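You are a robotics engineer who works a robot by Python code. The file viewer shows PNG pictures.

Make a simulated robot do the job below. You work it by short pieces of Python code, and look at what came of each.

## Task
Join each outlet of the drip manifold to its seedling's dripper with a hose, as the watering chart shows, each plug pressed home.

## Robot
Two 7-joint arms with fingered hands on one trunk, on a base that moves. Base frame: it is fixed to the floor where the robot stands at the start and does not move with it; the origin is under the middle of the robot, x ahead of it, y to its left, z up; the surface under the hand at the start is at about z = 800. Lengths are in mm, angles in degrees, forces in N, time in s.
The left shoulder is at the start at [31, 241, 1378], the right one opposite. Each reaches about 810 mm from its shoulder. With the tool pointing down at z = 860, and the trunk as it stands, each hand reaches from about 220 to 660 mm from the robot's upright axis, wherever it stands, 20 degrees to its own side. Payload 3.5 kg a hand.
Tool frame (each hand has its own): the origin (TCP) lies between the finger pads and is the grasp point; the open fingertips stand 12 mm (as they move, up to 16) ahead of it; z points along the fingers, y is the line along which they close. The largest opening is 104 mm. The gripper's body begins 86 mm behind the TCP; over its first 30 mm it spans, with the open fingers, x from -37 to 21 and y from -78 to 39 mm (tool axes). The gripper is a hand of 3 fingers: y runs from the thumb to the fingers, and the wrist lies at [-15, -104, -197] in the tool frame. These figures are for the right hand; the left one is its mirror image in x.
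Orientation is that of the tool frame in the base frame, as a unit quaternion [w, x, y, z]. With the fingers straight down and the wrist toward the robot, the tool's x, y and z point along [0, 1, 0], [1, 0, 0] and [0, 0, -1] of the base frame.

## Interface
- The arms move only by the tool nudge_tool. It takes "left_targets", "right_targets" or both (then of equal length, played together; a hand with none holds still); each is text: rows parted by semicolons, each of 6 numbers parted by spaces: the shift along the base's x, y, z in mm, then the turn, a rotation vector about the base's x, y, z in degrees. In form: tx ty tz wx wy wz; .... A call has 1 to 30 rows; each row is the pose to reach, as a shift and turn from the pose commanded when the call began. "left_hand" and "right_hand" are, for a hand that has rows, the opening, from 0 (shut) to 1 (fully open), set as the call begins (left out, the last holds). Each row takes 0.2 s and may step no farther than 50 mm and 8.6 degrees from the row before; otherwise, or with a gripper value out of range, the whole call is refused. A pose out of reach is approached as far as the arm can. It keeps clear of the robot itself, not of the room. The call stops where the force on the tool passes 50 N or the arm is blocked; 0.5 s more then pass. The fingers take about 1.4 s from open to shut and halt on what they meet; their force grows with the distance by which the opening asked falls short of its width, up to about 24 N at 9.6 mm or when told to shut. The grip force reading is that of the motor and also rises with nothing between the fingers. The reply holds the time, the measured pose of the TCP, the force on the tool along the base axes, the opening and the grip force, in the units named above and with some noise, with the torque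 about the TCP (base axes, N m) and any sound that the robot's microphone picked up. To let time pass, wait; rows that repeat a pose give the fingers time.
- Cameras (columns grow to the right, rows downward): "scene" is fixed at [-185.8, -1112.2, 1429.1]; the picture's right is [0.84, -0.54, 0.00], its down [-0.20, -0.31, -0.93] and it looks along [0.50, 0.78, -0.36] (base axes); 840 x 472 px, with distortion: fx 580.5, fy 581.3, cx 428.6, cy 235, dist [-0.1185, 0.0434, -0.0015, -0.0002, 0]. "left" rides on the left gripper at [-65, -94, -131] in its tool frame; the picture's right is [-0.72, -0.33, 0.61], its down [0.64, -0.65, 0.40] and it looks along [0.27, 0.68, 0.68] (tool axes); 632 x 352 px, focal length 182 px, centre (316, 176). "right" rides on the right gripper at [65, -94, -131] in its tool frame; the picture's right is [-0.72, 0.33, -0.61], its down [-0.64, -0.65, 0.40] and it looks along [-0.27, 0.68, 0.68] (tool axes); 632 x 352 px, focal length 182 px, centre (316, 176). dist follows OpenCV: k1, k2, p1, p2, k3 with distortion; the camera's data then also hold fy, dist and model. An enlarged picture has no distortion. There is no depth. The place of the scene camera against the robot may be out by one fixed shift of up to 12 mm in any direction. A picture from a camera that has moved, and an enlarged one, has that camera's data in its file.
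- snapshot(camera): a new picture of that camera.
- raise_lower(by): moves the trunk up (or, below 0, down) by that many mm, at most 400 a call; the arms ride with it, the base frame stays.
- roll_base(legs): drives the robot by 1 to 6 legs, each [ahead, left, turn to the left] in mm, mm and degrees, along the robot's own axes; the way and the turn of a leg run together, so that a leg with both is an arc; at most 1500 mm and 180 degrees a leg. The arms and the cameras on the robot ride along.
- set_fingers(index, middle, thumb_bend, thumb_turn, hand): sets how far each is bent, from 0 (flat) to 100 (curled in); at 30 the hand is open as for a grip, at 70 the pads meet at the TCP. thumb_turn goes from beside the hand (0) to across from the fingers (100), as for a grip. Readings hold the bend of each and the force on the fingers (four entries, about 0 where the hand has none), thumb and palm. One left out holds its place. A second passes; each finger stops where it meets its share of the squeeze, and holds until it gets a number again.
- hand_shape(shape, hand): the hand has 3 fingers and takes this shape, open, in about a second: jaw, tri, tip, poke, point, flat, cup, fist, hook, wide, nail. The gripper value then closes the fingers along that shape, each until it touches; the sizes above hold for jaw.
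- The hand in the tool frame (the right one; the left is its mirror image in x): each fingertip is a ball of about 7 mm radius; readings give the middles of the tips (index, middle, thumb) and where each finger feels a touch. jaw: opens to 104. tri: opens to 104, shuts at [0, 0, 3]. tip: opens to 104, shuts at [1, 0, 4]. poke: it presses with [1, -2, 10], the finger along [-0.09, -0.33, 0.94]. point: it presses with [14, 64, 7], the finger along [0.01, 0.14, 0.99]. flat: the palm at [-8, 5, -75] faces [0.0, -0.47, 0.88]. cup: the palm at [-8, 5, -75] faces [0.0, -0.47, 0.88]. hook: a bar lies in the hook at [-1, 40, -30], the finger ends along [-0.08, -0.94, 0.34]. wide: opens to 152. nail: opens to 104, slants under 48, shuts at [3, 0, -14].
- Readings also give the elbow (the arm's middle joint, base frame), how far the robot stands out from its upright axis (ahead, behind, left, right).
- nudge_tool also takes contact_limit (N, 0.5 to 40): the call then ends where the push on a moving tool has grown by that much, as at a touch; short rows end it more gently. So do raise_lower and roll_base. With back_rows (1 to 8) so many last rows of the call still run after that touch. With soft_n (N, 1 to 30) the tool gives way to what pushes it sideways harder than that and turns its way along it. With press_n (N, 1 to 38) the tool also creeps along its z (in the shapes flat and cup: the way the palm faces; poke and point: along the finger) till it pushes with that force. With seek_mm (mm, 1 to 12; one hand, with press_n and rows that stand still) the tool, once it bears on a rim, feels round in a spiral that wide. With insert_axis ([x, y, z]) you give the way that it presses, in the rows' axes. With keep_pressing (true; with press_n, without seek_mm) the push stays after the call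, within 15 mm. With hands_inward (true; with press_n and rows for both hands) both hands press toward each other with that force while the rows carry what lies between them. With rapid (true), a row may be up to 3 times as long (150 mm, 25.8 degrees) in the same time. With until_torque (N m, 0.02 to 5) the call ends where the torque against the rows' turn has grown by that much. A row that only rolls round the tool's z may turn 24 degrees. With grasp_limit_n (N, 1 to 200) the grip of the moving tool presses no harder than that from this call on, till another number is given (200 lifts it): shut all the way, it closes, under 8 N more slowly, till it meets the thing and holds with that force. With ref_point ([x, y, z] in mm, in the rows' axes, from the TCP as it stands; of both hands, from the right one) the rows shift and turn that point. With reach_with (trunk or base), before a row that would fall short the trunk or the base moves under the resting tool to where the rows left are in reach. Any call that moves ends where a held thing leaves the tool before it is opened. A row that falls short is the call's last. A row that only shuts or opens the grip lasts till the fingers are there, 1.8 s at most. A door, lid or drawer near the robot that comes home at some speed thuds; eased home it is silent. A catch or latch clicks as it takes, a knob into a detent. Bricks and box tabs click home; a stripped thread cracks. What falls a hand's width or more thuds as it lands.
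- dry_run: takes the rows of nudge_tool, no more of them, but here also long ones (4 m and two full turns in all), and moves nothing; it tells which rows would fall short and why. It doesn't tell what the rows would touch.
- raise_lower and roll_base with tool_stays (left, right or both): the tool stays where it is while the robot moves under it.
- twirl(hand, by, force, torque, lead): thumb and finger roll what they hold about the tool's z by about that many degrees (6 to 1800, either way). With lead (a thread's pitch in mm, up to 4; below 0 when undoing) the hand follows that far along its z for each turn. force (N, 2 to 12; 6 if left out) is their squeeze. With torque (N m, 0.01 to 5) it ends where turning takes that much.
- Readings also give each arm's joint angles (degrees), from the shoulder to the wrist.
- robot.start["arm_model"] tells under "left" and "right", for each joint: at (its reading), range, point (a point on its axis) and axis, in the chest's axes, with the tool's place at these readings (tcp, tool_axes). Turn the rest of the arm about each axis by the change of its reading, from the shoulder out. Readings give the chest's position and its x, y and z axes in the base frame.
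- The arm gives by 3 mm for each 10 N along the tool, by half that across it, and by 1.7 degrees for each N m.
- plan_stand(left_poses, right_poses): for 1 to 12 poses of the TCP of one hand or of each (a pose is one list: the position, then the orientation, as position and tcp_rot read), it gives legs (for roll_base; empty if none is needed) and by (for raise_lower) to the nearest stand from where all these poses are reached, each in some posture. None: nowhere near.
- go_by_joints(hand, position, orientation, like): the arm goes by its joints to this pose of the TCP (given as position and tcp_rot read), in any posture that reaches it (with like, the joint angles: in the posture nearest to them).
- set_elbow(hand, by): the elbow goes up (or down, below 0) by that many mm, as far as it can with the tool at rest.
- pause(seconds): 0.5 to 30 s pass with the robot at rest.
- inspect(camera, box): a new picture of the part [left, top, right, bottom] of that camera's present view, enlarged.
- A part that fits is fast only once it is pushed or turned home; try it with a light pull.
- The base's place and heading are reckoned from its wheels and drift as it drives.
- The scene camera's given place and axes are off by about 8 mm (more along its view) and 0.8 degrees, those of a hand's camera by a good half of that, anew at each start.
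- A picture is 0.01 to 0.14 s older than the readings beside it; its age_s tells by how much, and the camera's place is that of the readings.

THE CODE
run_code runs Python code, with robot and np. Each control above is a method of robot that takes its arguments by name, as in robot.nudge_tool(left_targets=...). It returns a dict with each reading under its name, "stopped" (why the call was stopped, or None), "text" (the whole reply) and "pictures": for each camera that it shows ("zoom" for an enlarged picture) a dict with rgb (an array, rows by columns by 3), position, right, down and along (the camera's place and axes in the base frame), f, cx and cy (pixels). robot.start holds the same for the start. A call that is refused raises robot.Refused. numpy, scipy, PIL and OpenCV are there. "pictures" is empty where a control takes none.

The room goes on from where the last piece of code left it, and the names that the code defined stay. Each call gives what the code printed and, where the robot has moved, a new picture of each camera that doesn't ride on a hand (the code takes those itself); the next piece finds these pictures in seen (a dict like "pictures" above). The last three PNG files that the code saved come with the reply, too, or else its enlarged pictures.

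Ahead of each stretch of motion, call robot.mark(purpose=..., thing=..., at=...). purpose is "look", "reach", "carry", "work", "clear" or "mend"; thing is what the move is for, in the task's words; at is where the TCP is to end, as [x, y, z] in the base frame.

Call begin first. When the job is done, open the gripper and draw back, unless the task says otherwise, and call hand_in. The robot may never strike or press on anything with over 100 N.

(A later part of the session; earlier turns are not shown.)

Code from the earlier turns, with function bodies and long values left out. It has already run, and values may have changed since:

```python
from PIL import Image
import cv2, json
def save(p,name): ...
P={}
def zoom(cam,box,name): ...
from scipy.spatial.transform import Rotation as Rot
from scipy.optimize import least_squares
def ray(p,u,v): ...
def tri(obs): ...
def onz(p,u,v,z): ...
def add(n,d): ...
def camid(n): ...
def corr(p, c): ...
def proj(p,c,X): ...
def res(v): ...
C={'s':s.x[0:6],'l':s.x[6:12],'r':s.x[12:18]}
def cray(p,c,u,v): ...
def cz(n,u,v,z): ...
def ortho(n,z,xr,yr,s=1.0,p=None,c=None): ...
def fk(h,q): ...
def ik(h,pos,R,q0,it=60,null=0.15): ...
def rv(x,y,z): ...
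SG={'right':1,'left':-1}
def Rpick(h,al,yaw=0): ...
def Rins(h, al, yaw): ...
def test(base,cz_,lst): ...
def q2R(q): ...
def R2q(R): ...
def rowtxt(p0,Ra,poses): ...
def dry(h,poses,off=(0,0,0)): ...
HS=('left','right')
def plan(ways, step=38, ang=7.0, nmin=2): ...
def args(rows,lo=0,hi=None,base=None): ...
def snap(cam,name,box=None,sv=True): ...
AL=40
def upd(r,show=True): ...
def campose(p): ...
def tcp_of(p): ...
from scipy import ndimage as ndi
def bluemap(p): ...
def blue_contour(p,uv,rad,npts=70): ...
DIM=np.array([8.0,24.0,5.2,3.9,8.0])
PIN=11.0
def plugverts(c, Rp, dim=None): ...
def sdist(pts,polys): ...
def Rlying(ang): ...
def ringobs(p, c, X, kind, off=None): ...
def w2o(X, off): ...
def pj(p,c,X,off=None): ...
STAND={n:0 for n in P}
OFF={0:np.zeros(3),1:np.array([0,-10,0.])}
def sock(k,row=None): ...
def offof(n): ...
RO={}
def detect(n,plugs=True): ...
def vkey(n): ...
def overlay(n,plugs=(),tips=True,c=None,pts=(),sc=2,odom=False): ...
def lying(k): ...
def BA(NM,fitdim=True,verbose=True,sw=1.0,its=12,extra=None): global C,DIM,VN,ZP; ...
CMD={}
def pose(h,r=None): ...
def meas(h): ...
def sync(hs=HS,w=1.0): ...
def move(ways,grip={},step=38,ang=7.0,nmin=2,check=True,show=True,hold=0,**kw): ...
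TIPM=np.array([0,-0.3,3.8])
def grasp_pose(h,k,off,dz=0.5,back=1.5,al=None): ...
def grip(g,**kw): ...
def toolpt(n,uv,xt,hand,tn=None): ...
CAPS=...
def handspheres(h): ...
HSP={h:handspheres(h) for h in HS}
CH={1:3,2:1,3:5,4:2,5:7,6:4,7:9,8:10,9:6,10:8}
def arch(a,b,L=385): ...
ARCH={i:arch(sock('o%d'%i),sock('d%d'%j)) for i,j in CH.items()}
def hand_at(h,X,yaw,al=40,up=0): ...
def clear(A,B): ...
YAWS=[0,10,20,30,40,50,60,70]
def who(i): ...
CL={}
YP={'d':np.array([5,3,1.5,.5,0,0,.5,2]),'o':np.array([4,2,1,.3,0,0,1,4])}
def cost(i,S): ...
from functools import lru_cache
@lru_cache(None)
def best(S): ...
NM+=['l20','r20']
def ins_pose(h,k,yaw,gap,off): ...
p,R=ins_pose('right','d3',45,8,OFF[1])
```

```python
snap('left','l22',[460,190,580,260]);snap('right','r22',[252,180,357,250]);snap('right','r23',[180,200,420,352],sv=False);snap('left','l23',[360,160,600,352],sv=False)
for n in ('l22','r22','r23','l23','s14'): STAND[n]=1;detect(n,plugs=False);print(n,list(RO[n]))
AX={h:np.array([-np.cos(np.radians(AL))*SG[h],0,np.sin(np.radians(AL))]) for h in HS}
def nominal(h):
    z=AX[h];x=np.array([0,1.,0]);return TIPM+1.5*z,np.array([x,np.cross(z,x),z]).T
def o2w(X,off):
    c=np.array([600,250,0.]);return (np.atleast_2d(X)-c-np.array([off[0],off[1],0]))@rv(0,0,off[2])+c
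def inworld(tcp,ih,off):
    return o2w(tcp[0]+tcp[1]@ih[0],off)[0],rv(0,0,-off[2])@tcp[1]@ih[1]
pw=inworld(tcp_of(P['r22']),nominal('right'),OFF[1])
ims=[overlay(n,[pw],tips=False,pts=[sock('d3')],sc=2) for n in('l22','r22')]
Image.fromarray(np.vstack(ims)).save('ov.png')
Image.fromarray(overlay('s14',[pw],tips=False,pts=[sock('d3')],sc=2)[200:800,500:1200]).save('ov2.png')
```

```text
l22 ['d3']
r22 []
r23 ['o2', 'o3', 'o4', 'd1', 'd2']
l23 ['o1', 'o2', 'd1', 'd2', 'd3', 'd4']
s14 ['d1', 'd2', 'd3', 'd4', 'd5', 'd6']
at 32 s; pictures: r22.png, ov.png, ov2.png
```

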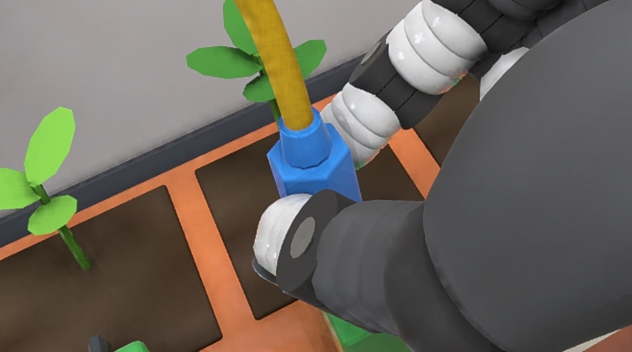

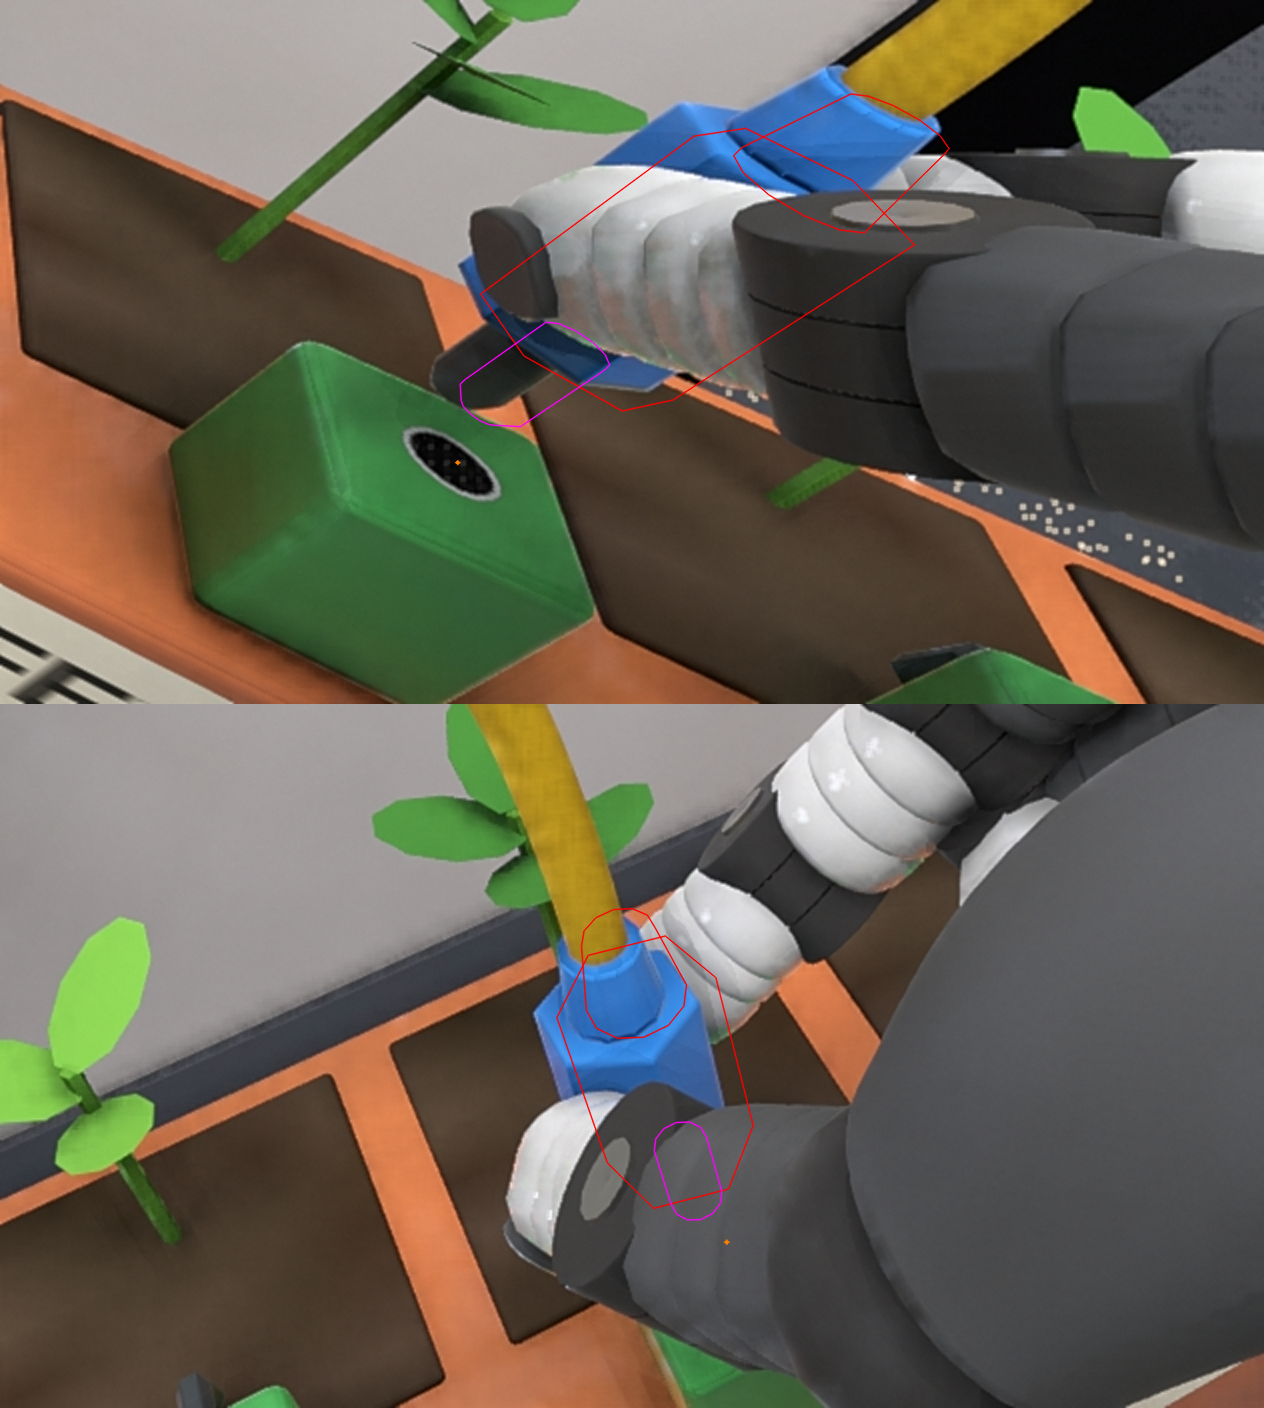

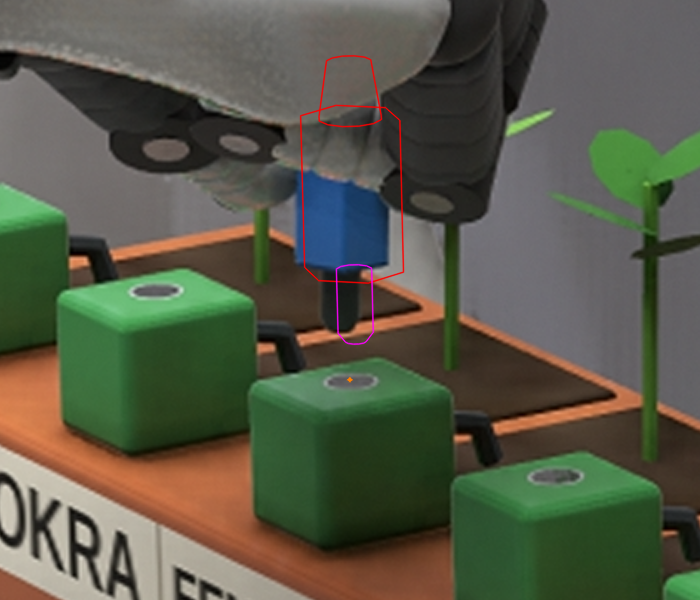

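```python
def register(names):
    # pictures of one camera at one instant -> correction 6-vector
    cam=P[names[0]]['cam'];c0=C[cam[0]].copy();off=offof(names[0])
    for n in names: detect(n,plugs=False)
    sig=np.array([3,3,3,.1,.1,.1]) if cam=='scene' else np.array([.8,.8,.8,.2,.2,.2])
    def f(d):
        r=[d/sig]
        for n in names:
            if RO[n]:
                e=((pj(P[n],c0+d,np.array([sock(k) for k in RO[n]]),off)-np.array(list(RO[n].values())))/0.5).ravel()
                r.append(np.sign(e)*np.sqrt(4*np.log1p(e*e/4)))
        return np.concatenate(r)
    s=least_squares(f,np.zeros(6))
    for n in names: P[n]['c']=c0+s.x
    return s.x,sum(len(RO[n]) for n in names),np.sqrt(np.mean(s.fun[6:]**2)) if len(s.fun)>6 else 0
def blue_all(p,uv,rad):
    b=ndi.gaussian_filter(bluemap(p),0.6);m=b>0.21;H,W=m.shape
    yy,xx=np.mgrid[:H,:W];m&=((xx-uv[0])**2+(yy-uv[1])**2<(rad*1.5)**2)
    m=ndi.binary_fill_holes(ndi.binary_opening(m))
    cs,_=cv2.findContours(m.astype(np.uint8),cv2.RETR_EXTERNAL,cv2.CHAIN_APPROX_NONE)
    cs=[c[:,0] for c in cs if len(c)>20]
    if not cs: return np.zeros((0,2))
    c=np.vstack(cs).astype(float)
    g=ndi.gaussian_filter(m.astype(float),1.5);gy,gx=np.gradient(g);ii=(c[:,1].astype(int),c[:,0].astype(int))
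    nrm=-np.stack([gx[ii],gy[ii]],1);nrm/=np.linalg.norm(nrm,axis=1)[:,None]+1e-9
    a=np.asarray(p['rgb']).astype(float);d=a[...,2]-a[...,0]
    ts=np.arange(-3,3.01,0.25);S=c[:,None]+ts[None,:,None]*nrm[:,None]
    pr=ndi.map_coordinates(d,[S[...,1],S[...,0]],order=1,mode='nearest');ins=pr[:,:3].mean(1);out=pr[:,-3:].mean(1)
    fr=np.clip((pr-out[:,None])/(ins-out+1e-6)[:,None],0,1).mean(1);c2=c+nrm*(-3.125+6.25*fr)[:,None]
    o=np.stack([ndi.map_coordinates(a[...,j],[c[:,1]+3*nrm[:,1],c[:,0]+3*nrm[:,0]],order=1,mode='nearest') for j in range(3)],1)
    yel=(o[:,1]-o[:,2]>35)&(o[:,0]-o[:,2]>45)&(o[:,1]>0.68*o[:,0])
    ok=~yel&(ins-out>20)&(c[:,0]>3)&(c[:,1]>3)&(c[:,0]<W-4)&(c[:,1]<H-4)&(np.linalg.norm(c-uv,axis=1)<rad*1.4)
    return c2[ok]
def fitplug(names,init,sig,occl=None,show=None,verbose=True,pins={}):
    # world pose of a plug from blue outlines; sig: prior (mm, tilt deg, roll deg)
    c0,Rp0=init;D=[]
    for n in names:
        p=P[n];c=p.get('c',C[p['cam'][0]]);off=offof(n);o,Rc=corr(p,c);z=(w2o(c0,off)[0]-o)@Rc[:,2]
        if z<30: continue
        uv=pj(p,c,c0-3*Rp0[:,2],off)[0];k=p['f']/z;ct=blue_all(p,uv,20*k*np.linalg.norm(w2o(c0,off)[0]-o)/z)
        if occl is not None and len(ct):
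            S=w2o(occl[:,:3],off)-o;ds=np.linalg.norm(S,axis=1);fr=ds<np.linalg.norm(w2o(c0,off)[0]-o)+2
            rays=np.c_[(ct[:,0]-p['cx'])/p['f'],(ct[:,1]-p['cy'])/p['f'],np.ones(len(ct))]@Rc.T;rays/=np.linalg.norm(rays,axis=1)[:,None]
            dist=np.linalg.norm(np.cross(rays[:,None],S[None,fr]),axis=2)-occl[fr,3]
            if fr.any(): ct=ct[dist.min(1)>0.3]
        if len(ct)>=8: D.append((n,p,c,off,ct[np.linspace(0,len(ct)-1,min(len(ct),90)).astype(int)],k,min(1,len(ct)/k/25)))
    def mk(x): return c0+x[:3],Rp0@Rot.from_rotvec(np.radians(x[3:])).as_matrix()
    sg=np.array([sig[0]]*3+[sig[1]]*2+[sig[2]])
    def f(x,s):
        V=plugverts(*mk(x));r=[x/sg]
        for n,p,c,off,ct,k,w in D:
            d=sdist(ct,[pj(p,c,v,off) for v in V])/k/s
            e=np.where(d>0,np.sqrt(2*(np.sqrt(1+d*d)-1)),-np.sqrt(d*d/(1+d*d/2)))
            r.append(e*s/0.2*np.sqrt(10*w/len(ct)))
        for n,uv in pins.items():
            p=P[n];cc,Rp=mk(x);o,Rc=corr(p,p['c']);k=p['f']/np.linalg.norm(cc-o)
            r.append((pj(p,p['c'],cc+Rp[:,2]*(DIM[1]/2+PIN-2.5),offof(n))[0]-uv)/k/0.15)
        return np.concatenate(r)
    bestr=None
    for roll in (0,25,-25):
        x=np.array([0,0,0,0,0,roll*1.])
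        for s in (1.5,0.6,0.25): so=least_squares(f,x,args=(s,),diff_step=None,max_nfev=25);x=so.x
        if bestr is None or so.cost<bestr.cost: bestr=so
    x=bestr.x;cov=np.linalg.inv(bestr.jac.T@bestr.jac);pw=mk(x)
    if verbose: print(' fit d',x.round(1),'sd',np.sqrt(np.diag(cov)).round(1),'cost %.1f'%bestr.cost,[(d[0],len(d[4])) for d in D])
    if show:
        ims=[]
        for n in names:
            p=P[n];c=p.get('c',C[p['cam'][0]]);off=offof(n);o,Rc=corr(p,c);z=(w2o(c0,off)[0]-o)@Rc[:,2]
            if z<30: continue
            k=p['f']/z*np.linalg.norm(w2o(c0,off)[0]-o)/z;uv=pj(p,c,pw[0]+6*pw[1][:,2],off)[0];sc=3
            im=overlay(n,[pw],tips=False,c=c,pts=show[1:],sc=sc)
            for d in D:
                if d[0]==n:
                    for q in d[4]: cv2.circle(im,(int((q[0]+.5)*sc),int((q[1]+.5)*sc)),1,(0,255,0),-1)
            hw=32*k*sc;M=np.array([[220/hw,0,220-uv[0]*sc*220/hw],[0,220/hw,220-uv[1]*sc*220/hw]])
            ims.append(cv2.warpAffine(im,M,(440,440),flags=cv2.INTER_AREA))
        Image.fromarray(np.hstack(ims)).save(show[0])
    return pw
def occ(h,tcp,off):
    S=HSP[h].copy();S[:,:3]=o2w(S[:,:3]@tcp[1].T+tcp[0],off);return S
for g in (['l22','l23'],['r22','r23'],['s14']): print(register(g))
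tcp=tcp_of(P['r22'])
pw=fitplug(['l22','r22','s14'],inworld(tcp,nominal('right'),OFF[1]),(2.5,5,15),occ('right',tcp,OFF[1]),show=['fit.png',sock('d3')])
def report(pw,k):
    tip=pw[0]+pw[1][:,2]*(DIM[1]/2+PIN);print(' tip-socket',(tip-sock(k)).round(2),'axis tilt',np.degrees(pw[1][:2,2]).round(1));return tip
report(pw,'d3')
```

```text
(array([ 0.60421738,  0.03309422,  0.28745603, -0.06037408,  0.04035714,
       -0.05930156]), 7, np.float64(0.42785990060599044))
(array([-0.20677851, -0.94535325, -0.94991061,  0.04353247,  0.02380488,
        0.11906438]), 5, np.float64(0.21785455365401385))
(array([-0.03804303, -0.1686717 ,  0.03548296,  0.004326  , -0.00277904,
       -0.00147752]), 6, np.float64(0.1856835620735207))
 fit d [-0.2  2.5  1.6 -0.  -3.  12.4] sd [0.2 0.2 0.1 0.7 1.2 2. ] cost 10.7 [('l22', 90), ('s14', 72)]
 tip-socket [1.05 4.74 6.95] axis tilt [-2.   2.2]
at 32 s; pictures: fit.png
```

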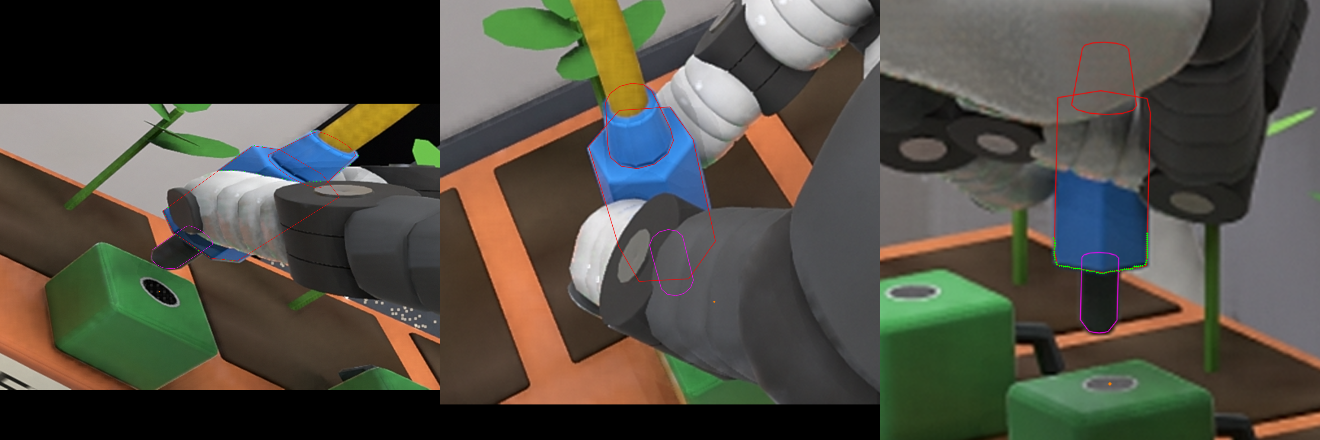

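```python
def occ(h,tcp,off):
    S=HSP[h][HSP[h][:,2]>-60].copy();S[:,:3]=o2w(S[:,:3]@tcp[1].T+tcp[0],off);return S
pw=fitplug(['l22','r22','s14'],inworld(tcp,nominal('right'),OFF[1]),(2.5,5,15),occ('right',tcp,OFF[1]),show=['fit.png',sock('d3')])
tip=report(pw,'d3')
print(tcp[0].round(1),CMD['right'][0].round(1),np.degrees(Rot.from_matrix(tcp[1]@CMD['right'][1].T).as_rotvec()).round(2))
def tohand(pw,tcp,off): return tcp[1].T@(w2o(pw[0],off)[0]-tcp[0]),tcp[1].T@rv(0,0,off[2])@pw[1]
ih=tohand(pw,tcp,OFF[1]);print(ih[0].round(1),ih[1][:,2].round(3),nominal('right')[0].round(1),AX['right'].round(3))
```

```text
fit d [-0.2  2.4  1.7 -0.4 -3.  11.2] sd [0.1 0.1 0.1 0.5 0.7 1.6] cost 15.7 [('l22', 90), ('r22', 90), ('s14', 72)]
 tip-socket [0.88 4.57 6.96] axis tilt [-2.3  2. ]
[682.2 388.1 925. ] [680.2 386.7 927.7] [-0.09  0.08  0.37]
[ 1.1 -2.1  4.9] [-0.766 -0.053  0.64 ] [-1.1 -0.3  4.8] [-0.766  0.     0.643]
at 32 s; pictures: fit.png
```

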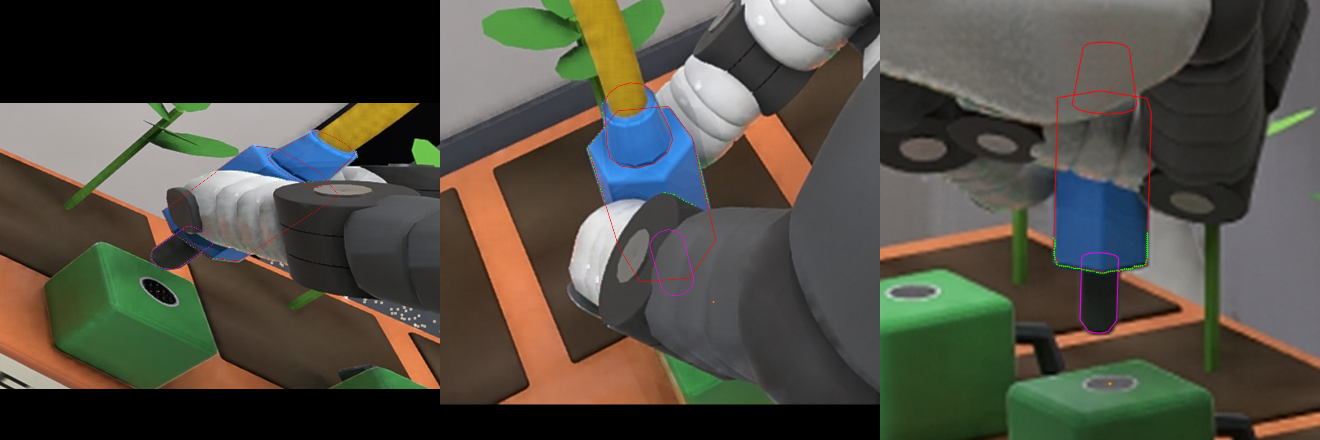

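```python
LT=lambda: DIM[1]/2+PIN
def aligned(h,pw,k,gap,off,tcp,rot=1.0):
    tip=w2o(pw[0]+pw[1][:,2]*LT(),off)[0];a=rv(0,0,off[2])@pw[1][:,2];w=np.cross(a,[0,0,-1.])
    Q=Rot.from_rotvec(rot*w/max(np.linalg.norm(w),1e-9)*np.arcsin(np.linalg.norm(w))).as_matrix()
    pn=w2o(sock(k),off)[0]+[0,0,gap]+Q@(tcp[0]-tip)
    return CMD[h][0]+pn-tcp[0],Q@CMD[h][1]
CNT=[100];CUR=1
def box_at(cam,X,half,off):
    p=snap(cam,'_'+cam,sv=False);c=C[cam[0]];off=None if cam=='scene' else off
    o,Rc=corr(p,c);Xo=w2o(X,off)[0];z=(Xo-o)@Rc[:,2]
    if z<30: return None
    uv=proj(p,c,Xo)[0];H,W=p['rgb'].shape[:2]
    if not(5<uv[0]<W-5 and 5<uv[1]<H-5): return None
    hh=max(half*p['f']/z*np.linalg.norm(Xo-o)/z,H/12);hw=hh*W/H
    if hh>H/2: hh=H/2;hw=W/2
    u=np.clip(uv[0],hw,W-hw);v=np.clip(uv[1],hh,H-hh)
    return [max(0,u-hw),max(0,v-hh),min(W,u+hw),min(H,v+hh)]
def shot(cam,box):
    CNT[0]+=1;n=cam[0]+str(CNT[0]);snap(cam,n,box,sv=False);STAND[n]=CUR;return n
def look(X,cams=('left','right','scene'),half=32,verbose=True):
    out=[]
    for cam in cams:
        b=box_at(cam,X,half,OFF[CUR])
        if b is None: continue
        g=[shot(cam,b)]
        if cam!='scene':
            g+=[shot(cam,bb) for bb in ([0,0,316,176],[316,0,632,176],[0,176,316,352],[316,176,632,352],[158,88,474,264])]
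        d,nn,e=register(g);out.append(g[0]);P[g[0]]['group']=g
        if verbose: print(' reg',cam,d.round(1).tolist(),nn,round(float(e),2))
    return out
IH={'right':ih,'left':nominal('left')}
def measure(h,k,sig=(2.5,5,15),cams=('left','right','scene'),fn='fit.png'):
    off=OFF[CUR];tcp=meas(h);init=inworld(tcp,IH[h],off)
    ns=look(init[0]+6*init[1][:,2],cams)
    pw=fitplug(ns,init,sig,occ(h,tcp,off),show=[fn,sock(k)]);report(pw,k);IH[h]=tohand(pw,tcp,off)
    print(' in hand',IH[h][0].round(1),IH[h][1][:,2].round(3),'tcp',tcp[0].round(1),'cmd',CMD[h][0].round(1))
    return pw,tcp,ns
robot.mark(purpose='work',thing='press plug into FENNEL dripper',at=[681,384,908])
r=move({'right':[aligned('right',pw,'d3',2.0,OFF[1],tcp)]},step=3,ang=2)
pw,tcp,ns=measure('right','d3')
```

```text
t 33.5 stop: None base [96.0, 327.6, 0.2]
  left [595.2, 553.8, 886.3] F [0.0, 0.0, 0.0] w 9.7 g 10.6 q [-3, 15, -11, 110, -11, -44, 91]
  right [679.8, 382.9, 921.3] F [-0.4, -0.9, -0.2] w 10.3 g 10.7 q [39, 0, -61, 75, -26, -65, 132]
 reg left [0.7, 0.4, 0.5, -0.0, -0.0, 0.0] 8 0.24
 reg right [-0.9, -0.7, -0.4, 0.1, -0.1, 0.1] 5 0.2
 reg scene [-0.1, 0.1, 0.8, 0.0, -0.0, 0.0] 11 0.17
 fit d [ 1.3  0.8 -0.2 -0.7 -1.   0.9] sd [0.2 0.1 0.1 0.6 0.8 1.6] cost 21.2 [('l101', 90), ('r107', 90), ('s113', 39)]
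 tip-socket [-0.82 -1.17  2.72] axis tilt [-1.1  0.7]
 in hand [ 1.9 -1.8  6.2] [-0.771 -0.074  0.633] tcp [678.6 382.2 921. ] cmd [678.2 383.  922.9]
at 33 s; pictures: scene, fit.png
```

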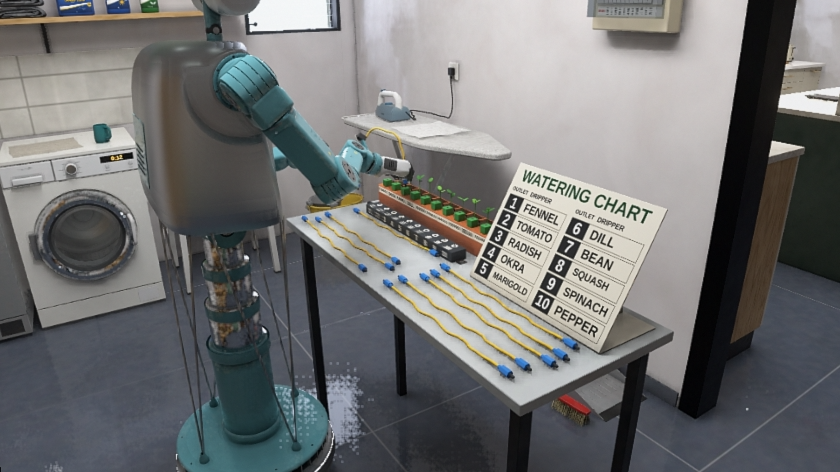

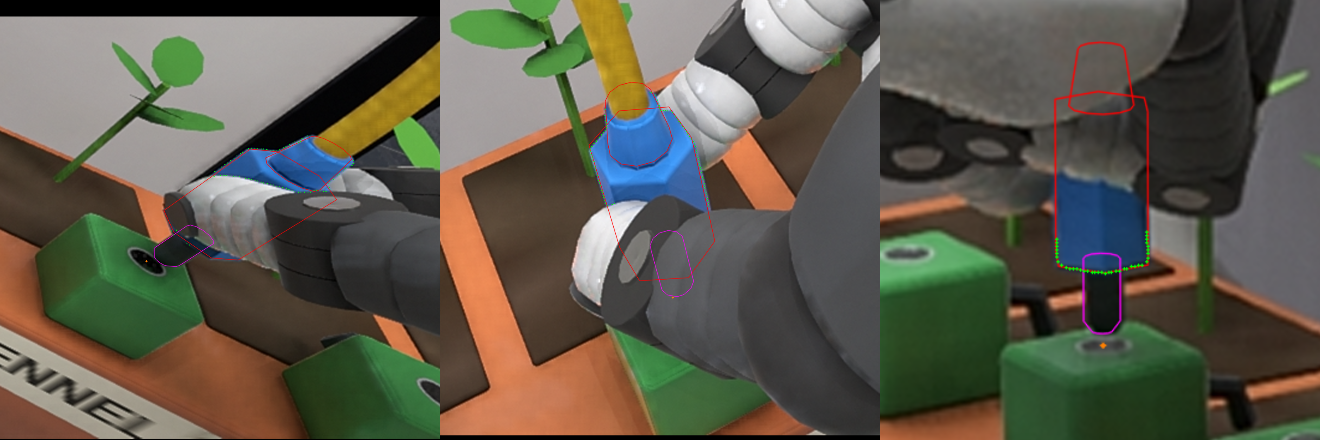

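```python
pa,Ra=aligned('right',pw,'d3',0.5,OFF[1],tcp,rot=0.5)
r=move({'right':[(pa,Ra),(pa-[0,0,14],Ra)]},step=2,ang=2,contact_limit=7)
print(r['right_finger forces'],r['right_ft_torque'])
pw,tcp,ns=measure('right','d3')
```

```text
t 36.2 stop: stopped in row 11 (right hand): the force on the tool changed by as much as was asked; the commanded pose now lies on the row's line, as far along as the tool got base [96.0, 327.7, 0.2]
  left [595.0, 553.8, 886.3] F [0.5, -0.1, -1.1] w 7.7 g 11.1 q [-3, 15, -11, 110, -11, -44, 91]
  right [679.7, 383.5, 913.3] F [-0.1, 0.3, 1.3] w 9.0 g 24.4 q [39, -1, -61, 73, -28, -63, 134]
  ! stopped in row 11 (right hand): the force on the tool changed by as much as was asked; the commanded pose now lies on the row's line, as far along as the tool got
[22.0, 0.0, 0.1, 0.0, 22.2, 0.0] [0.04, 0.01, 0.02]
 reg left [0.5, 0.4, 0.5, -0.1, 0.0, 0.0] 7 0.28
 reg right [-0.3, -0.6, -0.4, 0.0, -0.1, 0.1] 7 0.15
 reg scene [0.2, 0.0, 1.0, 0.0, -0.0, 0.0] 11 0.3
 fit d [-0.3 -0.5  0.3 -0.1 -2.5  0.4] sd [0.2 0.1 0.1 0.7 0.8 2. ] cost 21.9 [('l114', 90), ('r120', 90), ('s126', 36)]
 tip-socket [-0.06  0.36 -6.06] axis tilt [-1.7  2.7]
 in hand [ 1.7 -1.6  5.5] [-0.763 -0.116  0.636] tcp [679.8 383.5 911.9] cmd [679.8 383.5 911.9]
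at 36 s; pictures: scene, fit.png
```

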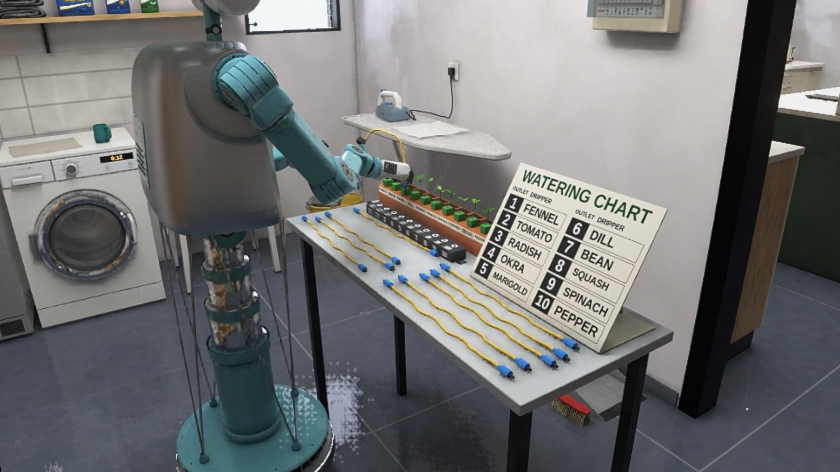

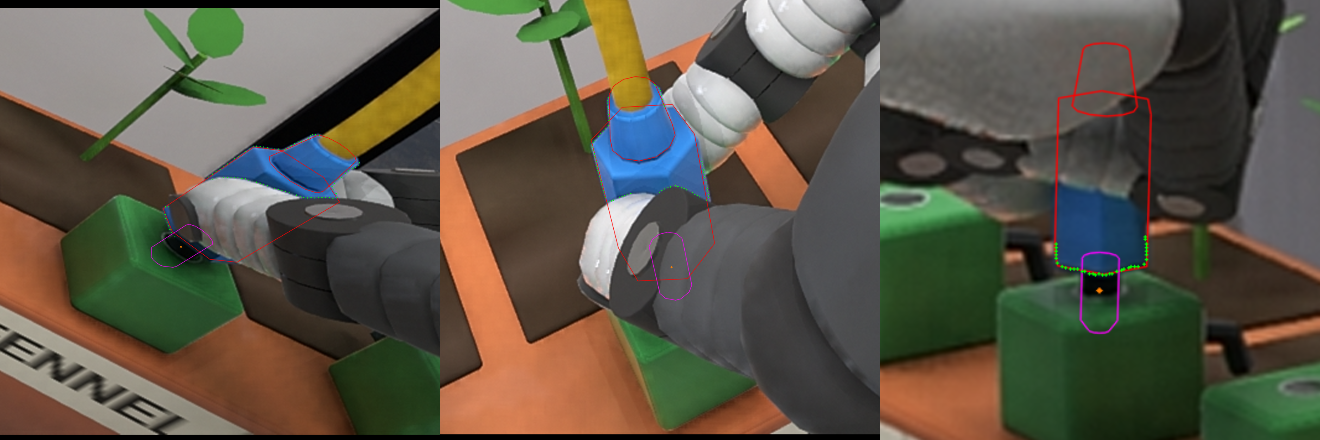

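```python
pa,Ra=CMD['right']
r=move({'right':[(pa-[0,0,11],Ra)]},step=1.5,contact_limit=20)
print(r['right_finger forces'],r['right_ft_torque'])
pw,tcp,ns=measure('right','d3')
```

```text
t 38.3 stop: None base [96.0, 327.7, 0.2]
  left [594.6, 553.4, 886.6] F [0.0, 0.6, -0.8] w 7.7 g 10.5 q [-3, 15, -11, 110, -11, -44, 91]
  right [680.3, 384.0, 907.6] F [-2.0, -1.3, 10.3] w 9.1 g 23.7 q [38, -1, -61, 71, -29, -62, 134]
  ! heard: snap
[24.0, 0.0, 0.0, 0.0, 24.4, 0.1] [0.02, -0.03, -0.03]
 reg left [0.5, 1.3, 0.7, -0.2, -0.0, 0.1] 7 0.31
 reg right [-0.0, -0.2, 0.1, -0.0, -0.1, 0.0] 7 0.14
 reg scene [-0.4, 0.2, 0.8, 0.0, 0.0, 0.0] 10 0.13
 fit d [-0.5  0.1  0.2 -1.4  1.5 -0.9] sd [0.1 0.1 0.1 0.7 0.7 1.9] cost 17.8 [('l127', 90), ('r133', 90), ('s139', 37)]
 tip-socket [ -0.4    0.2  -10.81] axis tilt [-2.   0.4]
 in hand [ 1.8 -2.   5.2] [-0.783 -0.096  0.615] tcp [680.1 384.1 907. ] cmd [679.8 383.5 900.9]
at 38 s; pictures: scene, fit.png
```

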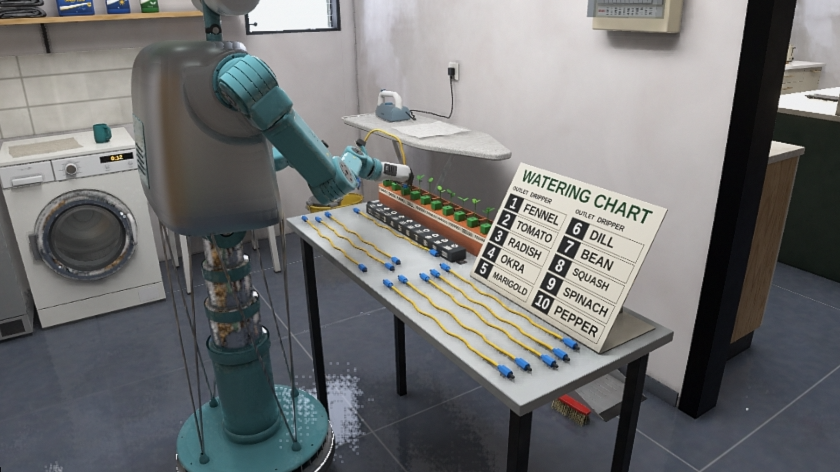

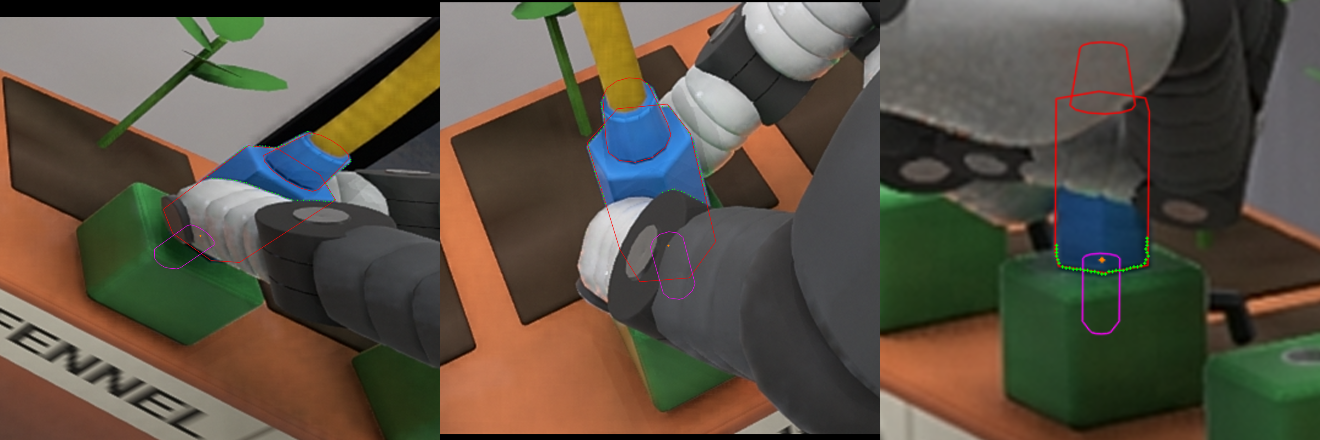

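```python
pa,Ra=CMD['right'];pa=pa.copy();pa[2]=tcp[0][2]+3.0
r=move({'right':[(pa,Ra)]},step=4,hold=2)
pw,tcp,ns=measure('right','d3')
```

```text
t 40.0 stop: None base [96.0, 327.7, 0.2]
  left [594.9, 555.4, 885.7] F [0.1, 0.0, 0.2] w 7.8 g 11.0 q [-3, 15, -11, 110, -11, -44, 91]
  right [679.2, 385.2, 910.1] F [0.1, 0.8, -3.0] w 9.6 g 24.1 q [38, -1, -61, 72, -29, -63, 133]
 reg left [-0.0, -0.4, 0.5, 0.1, -0.1, -0.1] 7 0.22
 reg right [-0.8, -0.8, -0.6, 0.1, -0.0, 0.1] 7 0.18
 reg scene [-0.5, 0.0, 0.7, 0.0, 0.0, 0.0] 10 0.19
 fit d [-0.1  0.4 -1.4  2.   2.1 -2.9] sd [0.1 0.1 0.1 0.6 0.7 1.6] cost 14.4 [('l140', 90), ('r146', 90), ('s152', 42)]
 tip-socket [ -0.05   0.09 -10.43] axis tilt [ 0.4 -0.3]
 in hand [ 0.9 -2.5  6.2] [-0.768 -0.053  0.638] tcp [679.6 383.8 908.7] cmd [679.8 383.5 910. ]
at 40 s; pictures: scene, fit.png
```

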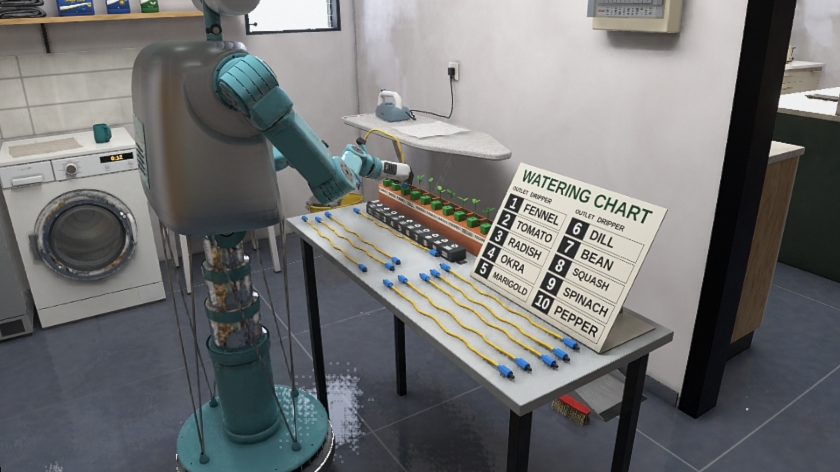

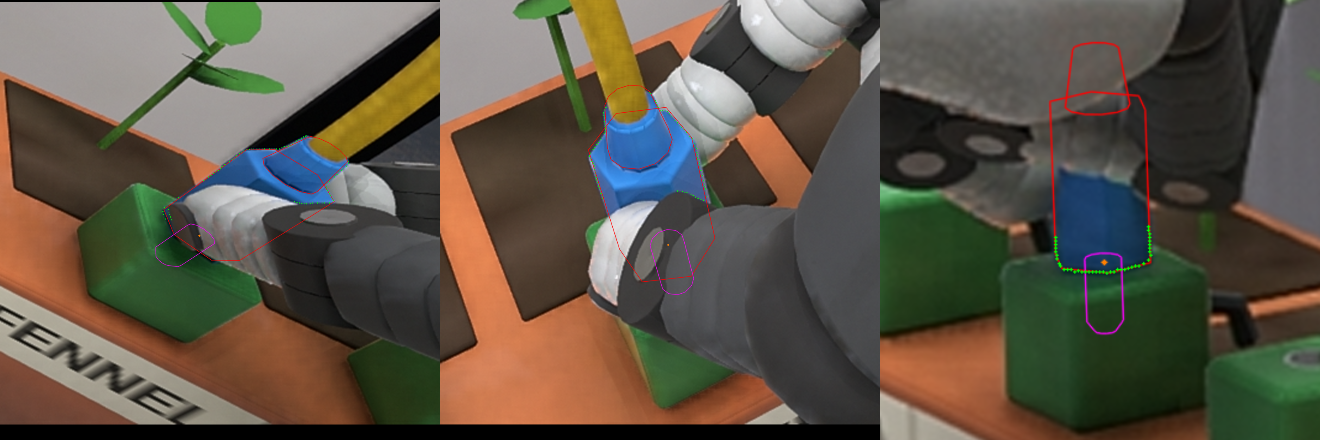

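```python
def move(ways,grip={},step=38,ang=7.0,nmin=2,check=True,show=True,hold=0,pre=0,**kw):
    rows=plan(ways,step,ang,nmin)
    rows={h:[pose(h)]*pre+w+[w[-1]]*hold for h,w in rows.items()};n=len(next(iter(rows.values())))
    if n>30: raise Exception('too many rows %d'%n)
    a=args(rows)
    if check:
        t=robot.dry_run(**a)['text']
        if 'fall short' in t: print(t); raise Exception('dry run short')
    for h,g in grip.items(): a[h+'_hand']=g
    r=upd(robot.nudge_tool(**a,**kw),show)
    bad=r['stopped'] is not None or 'out of reach' in r['text'] or 'press_n' in kw or 'soft_n' in kw
    for h in ways:
        if bad: CMD[h]=meas(h)
        else: CMD[h]=rows[h][-1]
    r['bad']=bad
    return r
def hover_pose(h,k,yaw,gap):
    off=OFF[CUR];R=rv(0,0,off[2])@Rins(h,AL,yaw);a=R@IH[h][1][:,2];w=np.cross(a,[0,0,-1.])
    R=Rot.from_rotvec(w).as_matrix()@R
    return w2o(sock(k),off)[0]+[0,0,gap]-R@(IH[h][0]+IH[h][1][:,2]*LT()),R
def backoff(h,d=35): p,R=CMD[h];return p-R[:,2]*d,R
robot.mark(purpose='clear',thing='plug in FENNEL dripper',at=[590,285,890])
r=move({'right':[backoff('right',40)]},grip={'right':0.26},pre=1,step=20)
robot.mark(purpose='carry',thing='hose plug to outlet 1',at=[620,452,862])
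p,R=hover_pose('left','o1',40,6)
r=move({'right':[([590,285,890],Rins('right',AL,45))],'left':[(p+[-6,10,14],R),(p,R)]},step=25)
pw,tcp,ns=measure('left','o1')
```

```text
t 42.5 stop: None base [96.0, 327.7, 0.2]
  left [594.9, 555.3, 885.6] F [-0.5, 0.3, 0.0] w 7.8 g 11.4 q [-3, 15, -11, 110, -11, -44, 91]
  right [658.4, 365.0, 935.8] F [-0.9, 0.2, 0.3] w 26.6 g 0.0 q [36, 4, -60, 86, -27, -69, 128]
t 44.3 stop: None base [96.0, 327.7, 0.2]
  left [618.6, 452.6, 864.6] F [-0.4, -0.3, 0.5] w 8.4 g 10.7 q [9, 12, -32, 98, -29, -50, 114]
  right [589.9, 287.8, 891.0] F [0.2, -0.5, -0.4] w 26.6 g 0.2 q [24, 20, -61, 103, -26, -68, 133]
 reg left [0.9, 0.9, 0.6, -0.1, 0.1, 0.0] 8 0.18
 reg right [-0.4, 0.2, 0.3, -0.0, -0.1, -0.0] 15 0.32
 reg scene [-0.8, 0.2, 0.5, 0.0, 0.0, 0.0] 10 0.19
 fit d [  1.3  -2.9   0.6  -4.7  -0.7 -10. ] sd [0.2 0.2 0.2 0.6 1.7 1.8] cost 19.0 [('l153', 90), ('r159', 90), ('s165', 24)]
 tip-socket [ 1.61 -2.5   7.12] axis tilt [ 3.3 -3.1]
 in hand [-1.2 -1.7  6.6] [ 0.711 -0.004  0.703] tcp [618.3 454.9 863.8] cmd [619.3 453.3 863.4]
at 45 s; pictures: scene, fit.png
```

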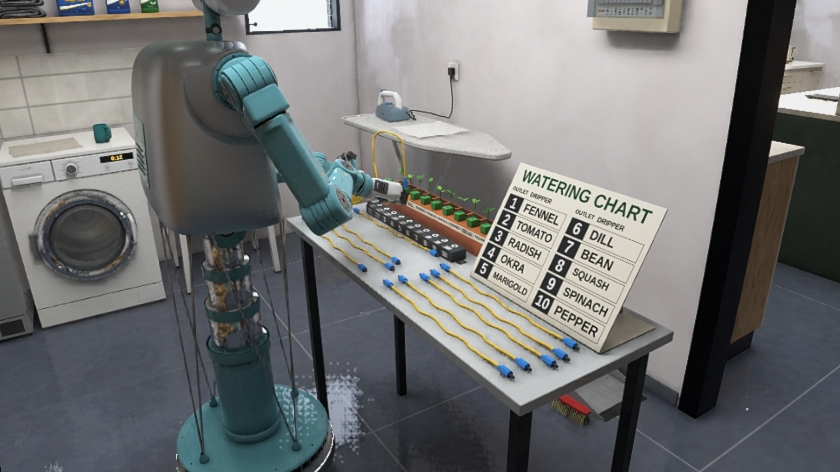

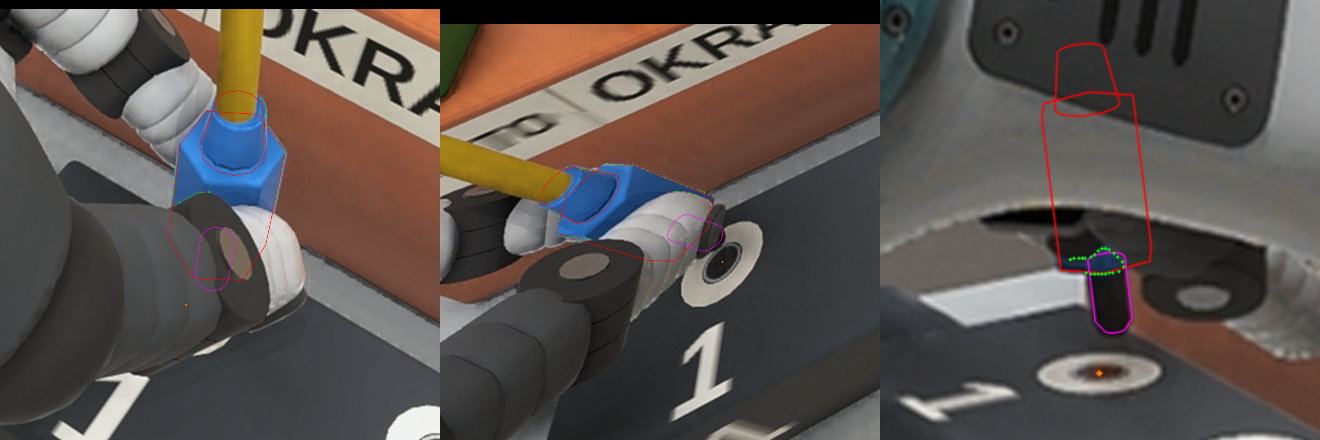

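```python
robot.mark(purpose='work',thing='press plug into outlet 1',at=[618,454,846])
r=move({'left':[aligned('left',pw,'o1',2.0,OFF[1],tcp)]},step=3,ang=2)
pw,tcp,ns=measure('left','o1')
```

```text
t 46.5 stop: None base [96.0, 327.7, 0.2]
  left [618.4, 453.8, 859.7] F [0.2, 1.2, 0.1] w 8.5 g 10.8 q [10, 12, -32, 98, -27, -55, 110]
  right [590.1, 287.9, 891.1] F [1.0, -0.1, -0.3] w 26.6 g 0.1 q [25, 20, -61, 103, -26, -68, 133]
 reg left [0.7, 1.0, 0.8, -0.1, 0.0, 0.1] 7 0.19
 reg right [-0.3, 0.3, 0.4, -0.0, -0.1, -0.0] 15 0.31
 reg scene [0.4, -0.4, 1.1, -0.0, -0.0, 0.0] 11 0.18
 fit d [-0.   0.3 -0.5 -0.2 -1.2 -0.4] sd [0.3 0.2 0.2 0.8 1.8 1.9] cost 18.8 [('l166', 90), ('r172', 90), ('s178', 36)]
 tip-socket [ 0.51 -0.69  2.52] axis tilt [-0.4 -1.3]
 in hand [-0.7 -1.4  6.7] [ 0.705 -0.024  0.709] tcp [618.9 455.5 860.2] cmd [619.2 454.4 858.8]
at 47 s; pictures: scene, fit.png
```

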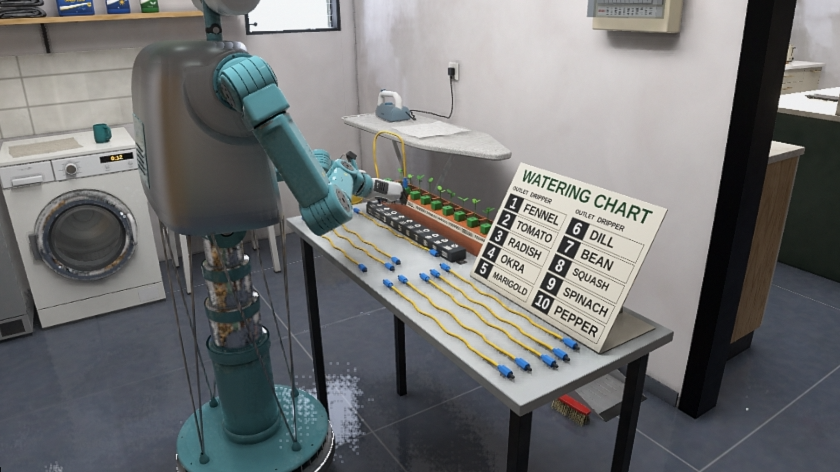

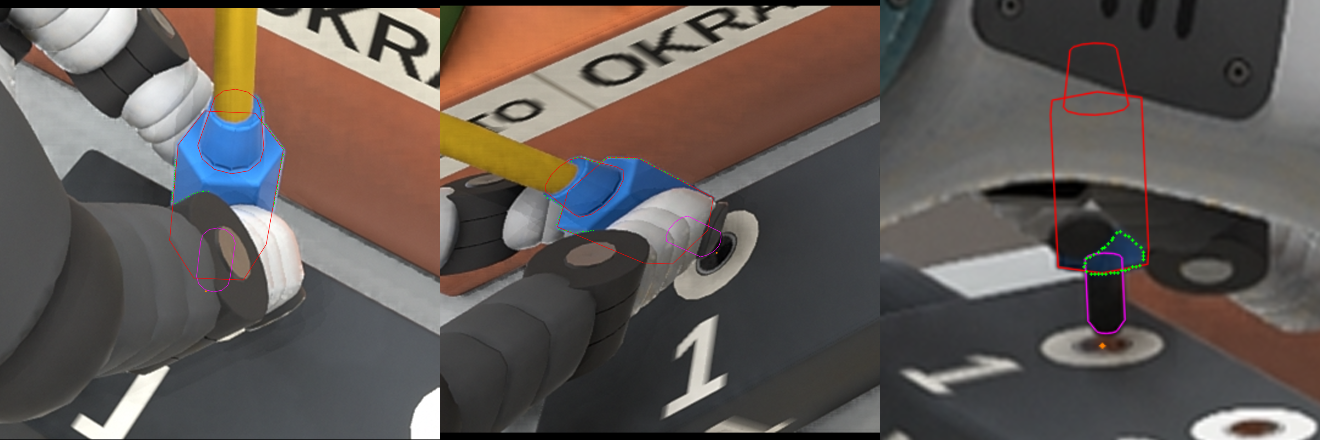

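```python
def press(h,k,pw,tcp,rot=0.5,over=7.0):
    pa,Ra=aligned(h,pw,k,0.8,OFF[CUR],tcp,rot=rot)
    r=move({h:[(pa,Ra),(pa-[0,0,0.8+PIN+over],Ra)]},step=3,ang=2,contact_limit=20,show=False)
    snapd='snap' in r['text'];print(' press',h,k,'snap',snapd,'F',r[h+'_wrist_force'],'z',r[h+'_position'][2],'exp',round(pa[2]-0.8-PIN,1),r['stopped'])
    return snapd,r
def pull(h,k,r):
    pa,Ra=CMD[h];pa=pa+[0,0,max(0,r[h+'_wrist_force'][2])*0.55+3.2]
    r=move({h:[(pa,Ra)]},step=5,hold=2,show=False);print(' pull F',r[h+'_wrist_force'],'z',r[h+'_position'][2],[l for l in r['text'].split('\n') if 'heard' in l]);return r
ok,r=press('left','o1',pw,tcp)
if ok: r=pull('left','o1',r)
pw,tcp,ns=measure('left','o1')
```

```text
press left o1 snap False F [-1.0, 1.5, 13.2] z 847.1 exp 845.3 None
 reg left [0.1, 0.3, -0.2, 0.0, -0.0, -0.0] 8 0.21
 reg right [-0.2, -0.6, 0.8, 0.1, -0.0, 0.1] 15 0.28
 reg scene [-0.1, -0.6, 0.9, -0.0, 0.0, 0.0] 11 0.13
 fit d [ 0.5  0.5  3.4  1.9 -2.9 -7. ] sd [0.2 0.2 0.2 0.6 1.3 2.3] cost 23.4 [('l179', 90), ('r185', 90), ('s191', 42)]
 tip-socket [ 0.28  0.06 -7.01] axis tilt [-2.4 -2.4]
 in hand [-3.1 -0.7  4.4] [ 0.717 -0.081  0.692] tcp [619.  456.2 847.3] cmd [618.6 454.8 838.3]
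at 49 s; pictures: scene, fit.png
```

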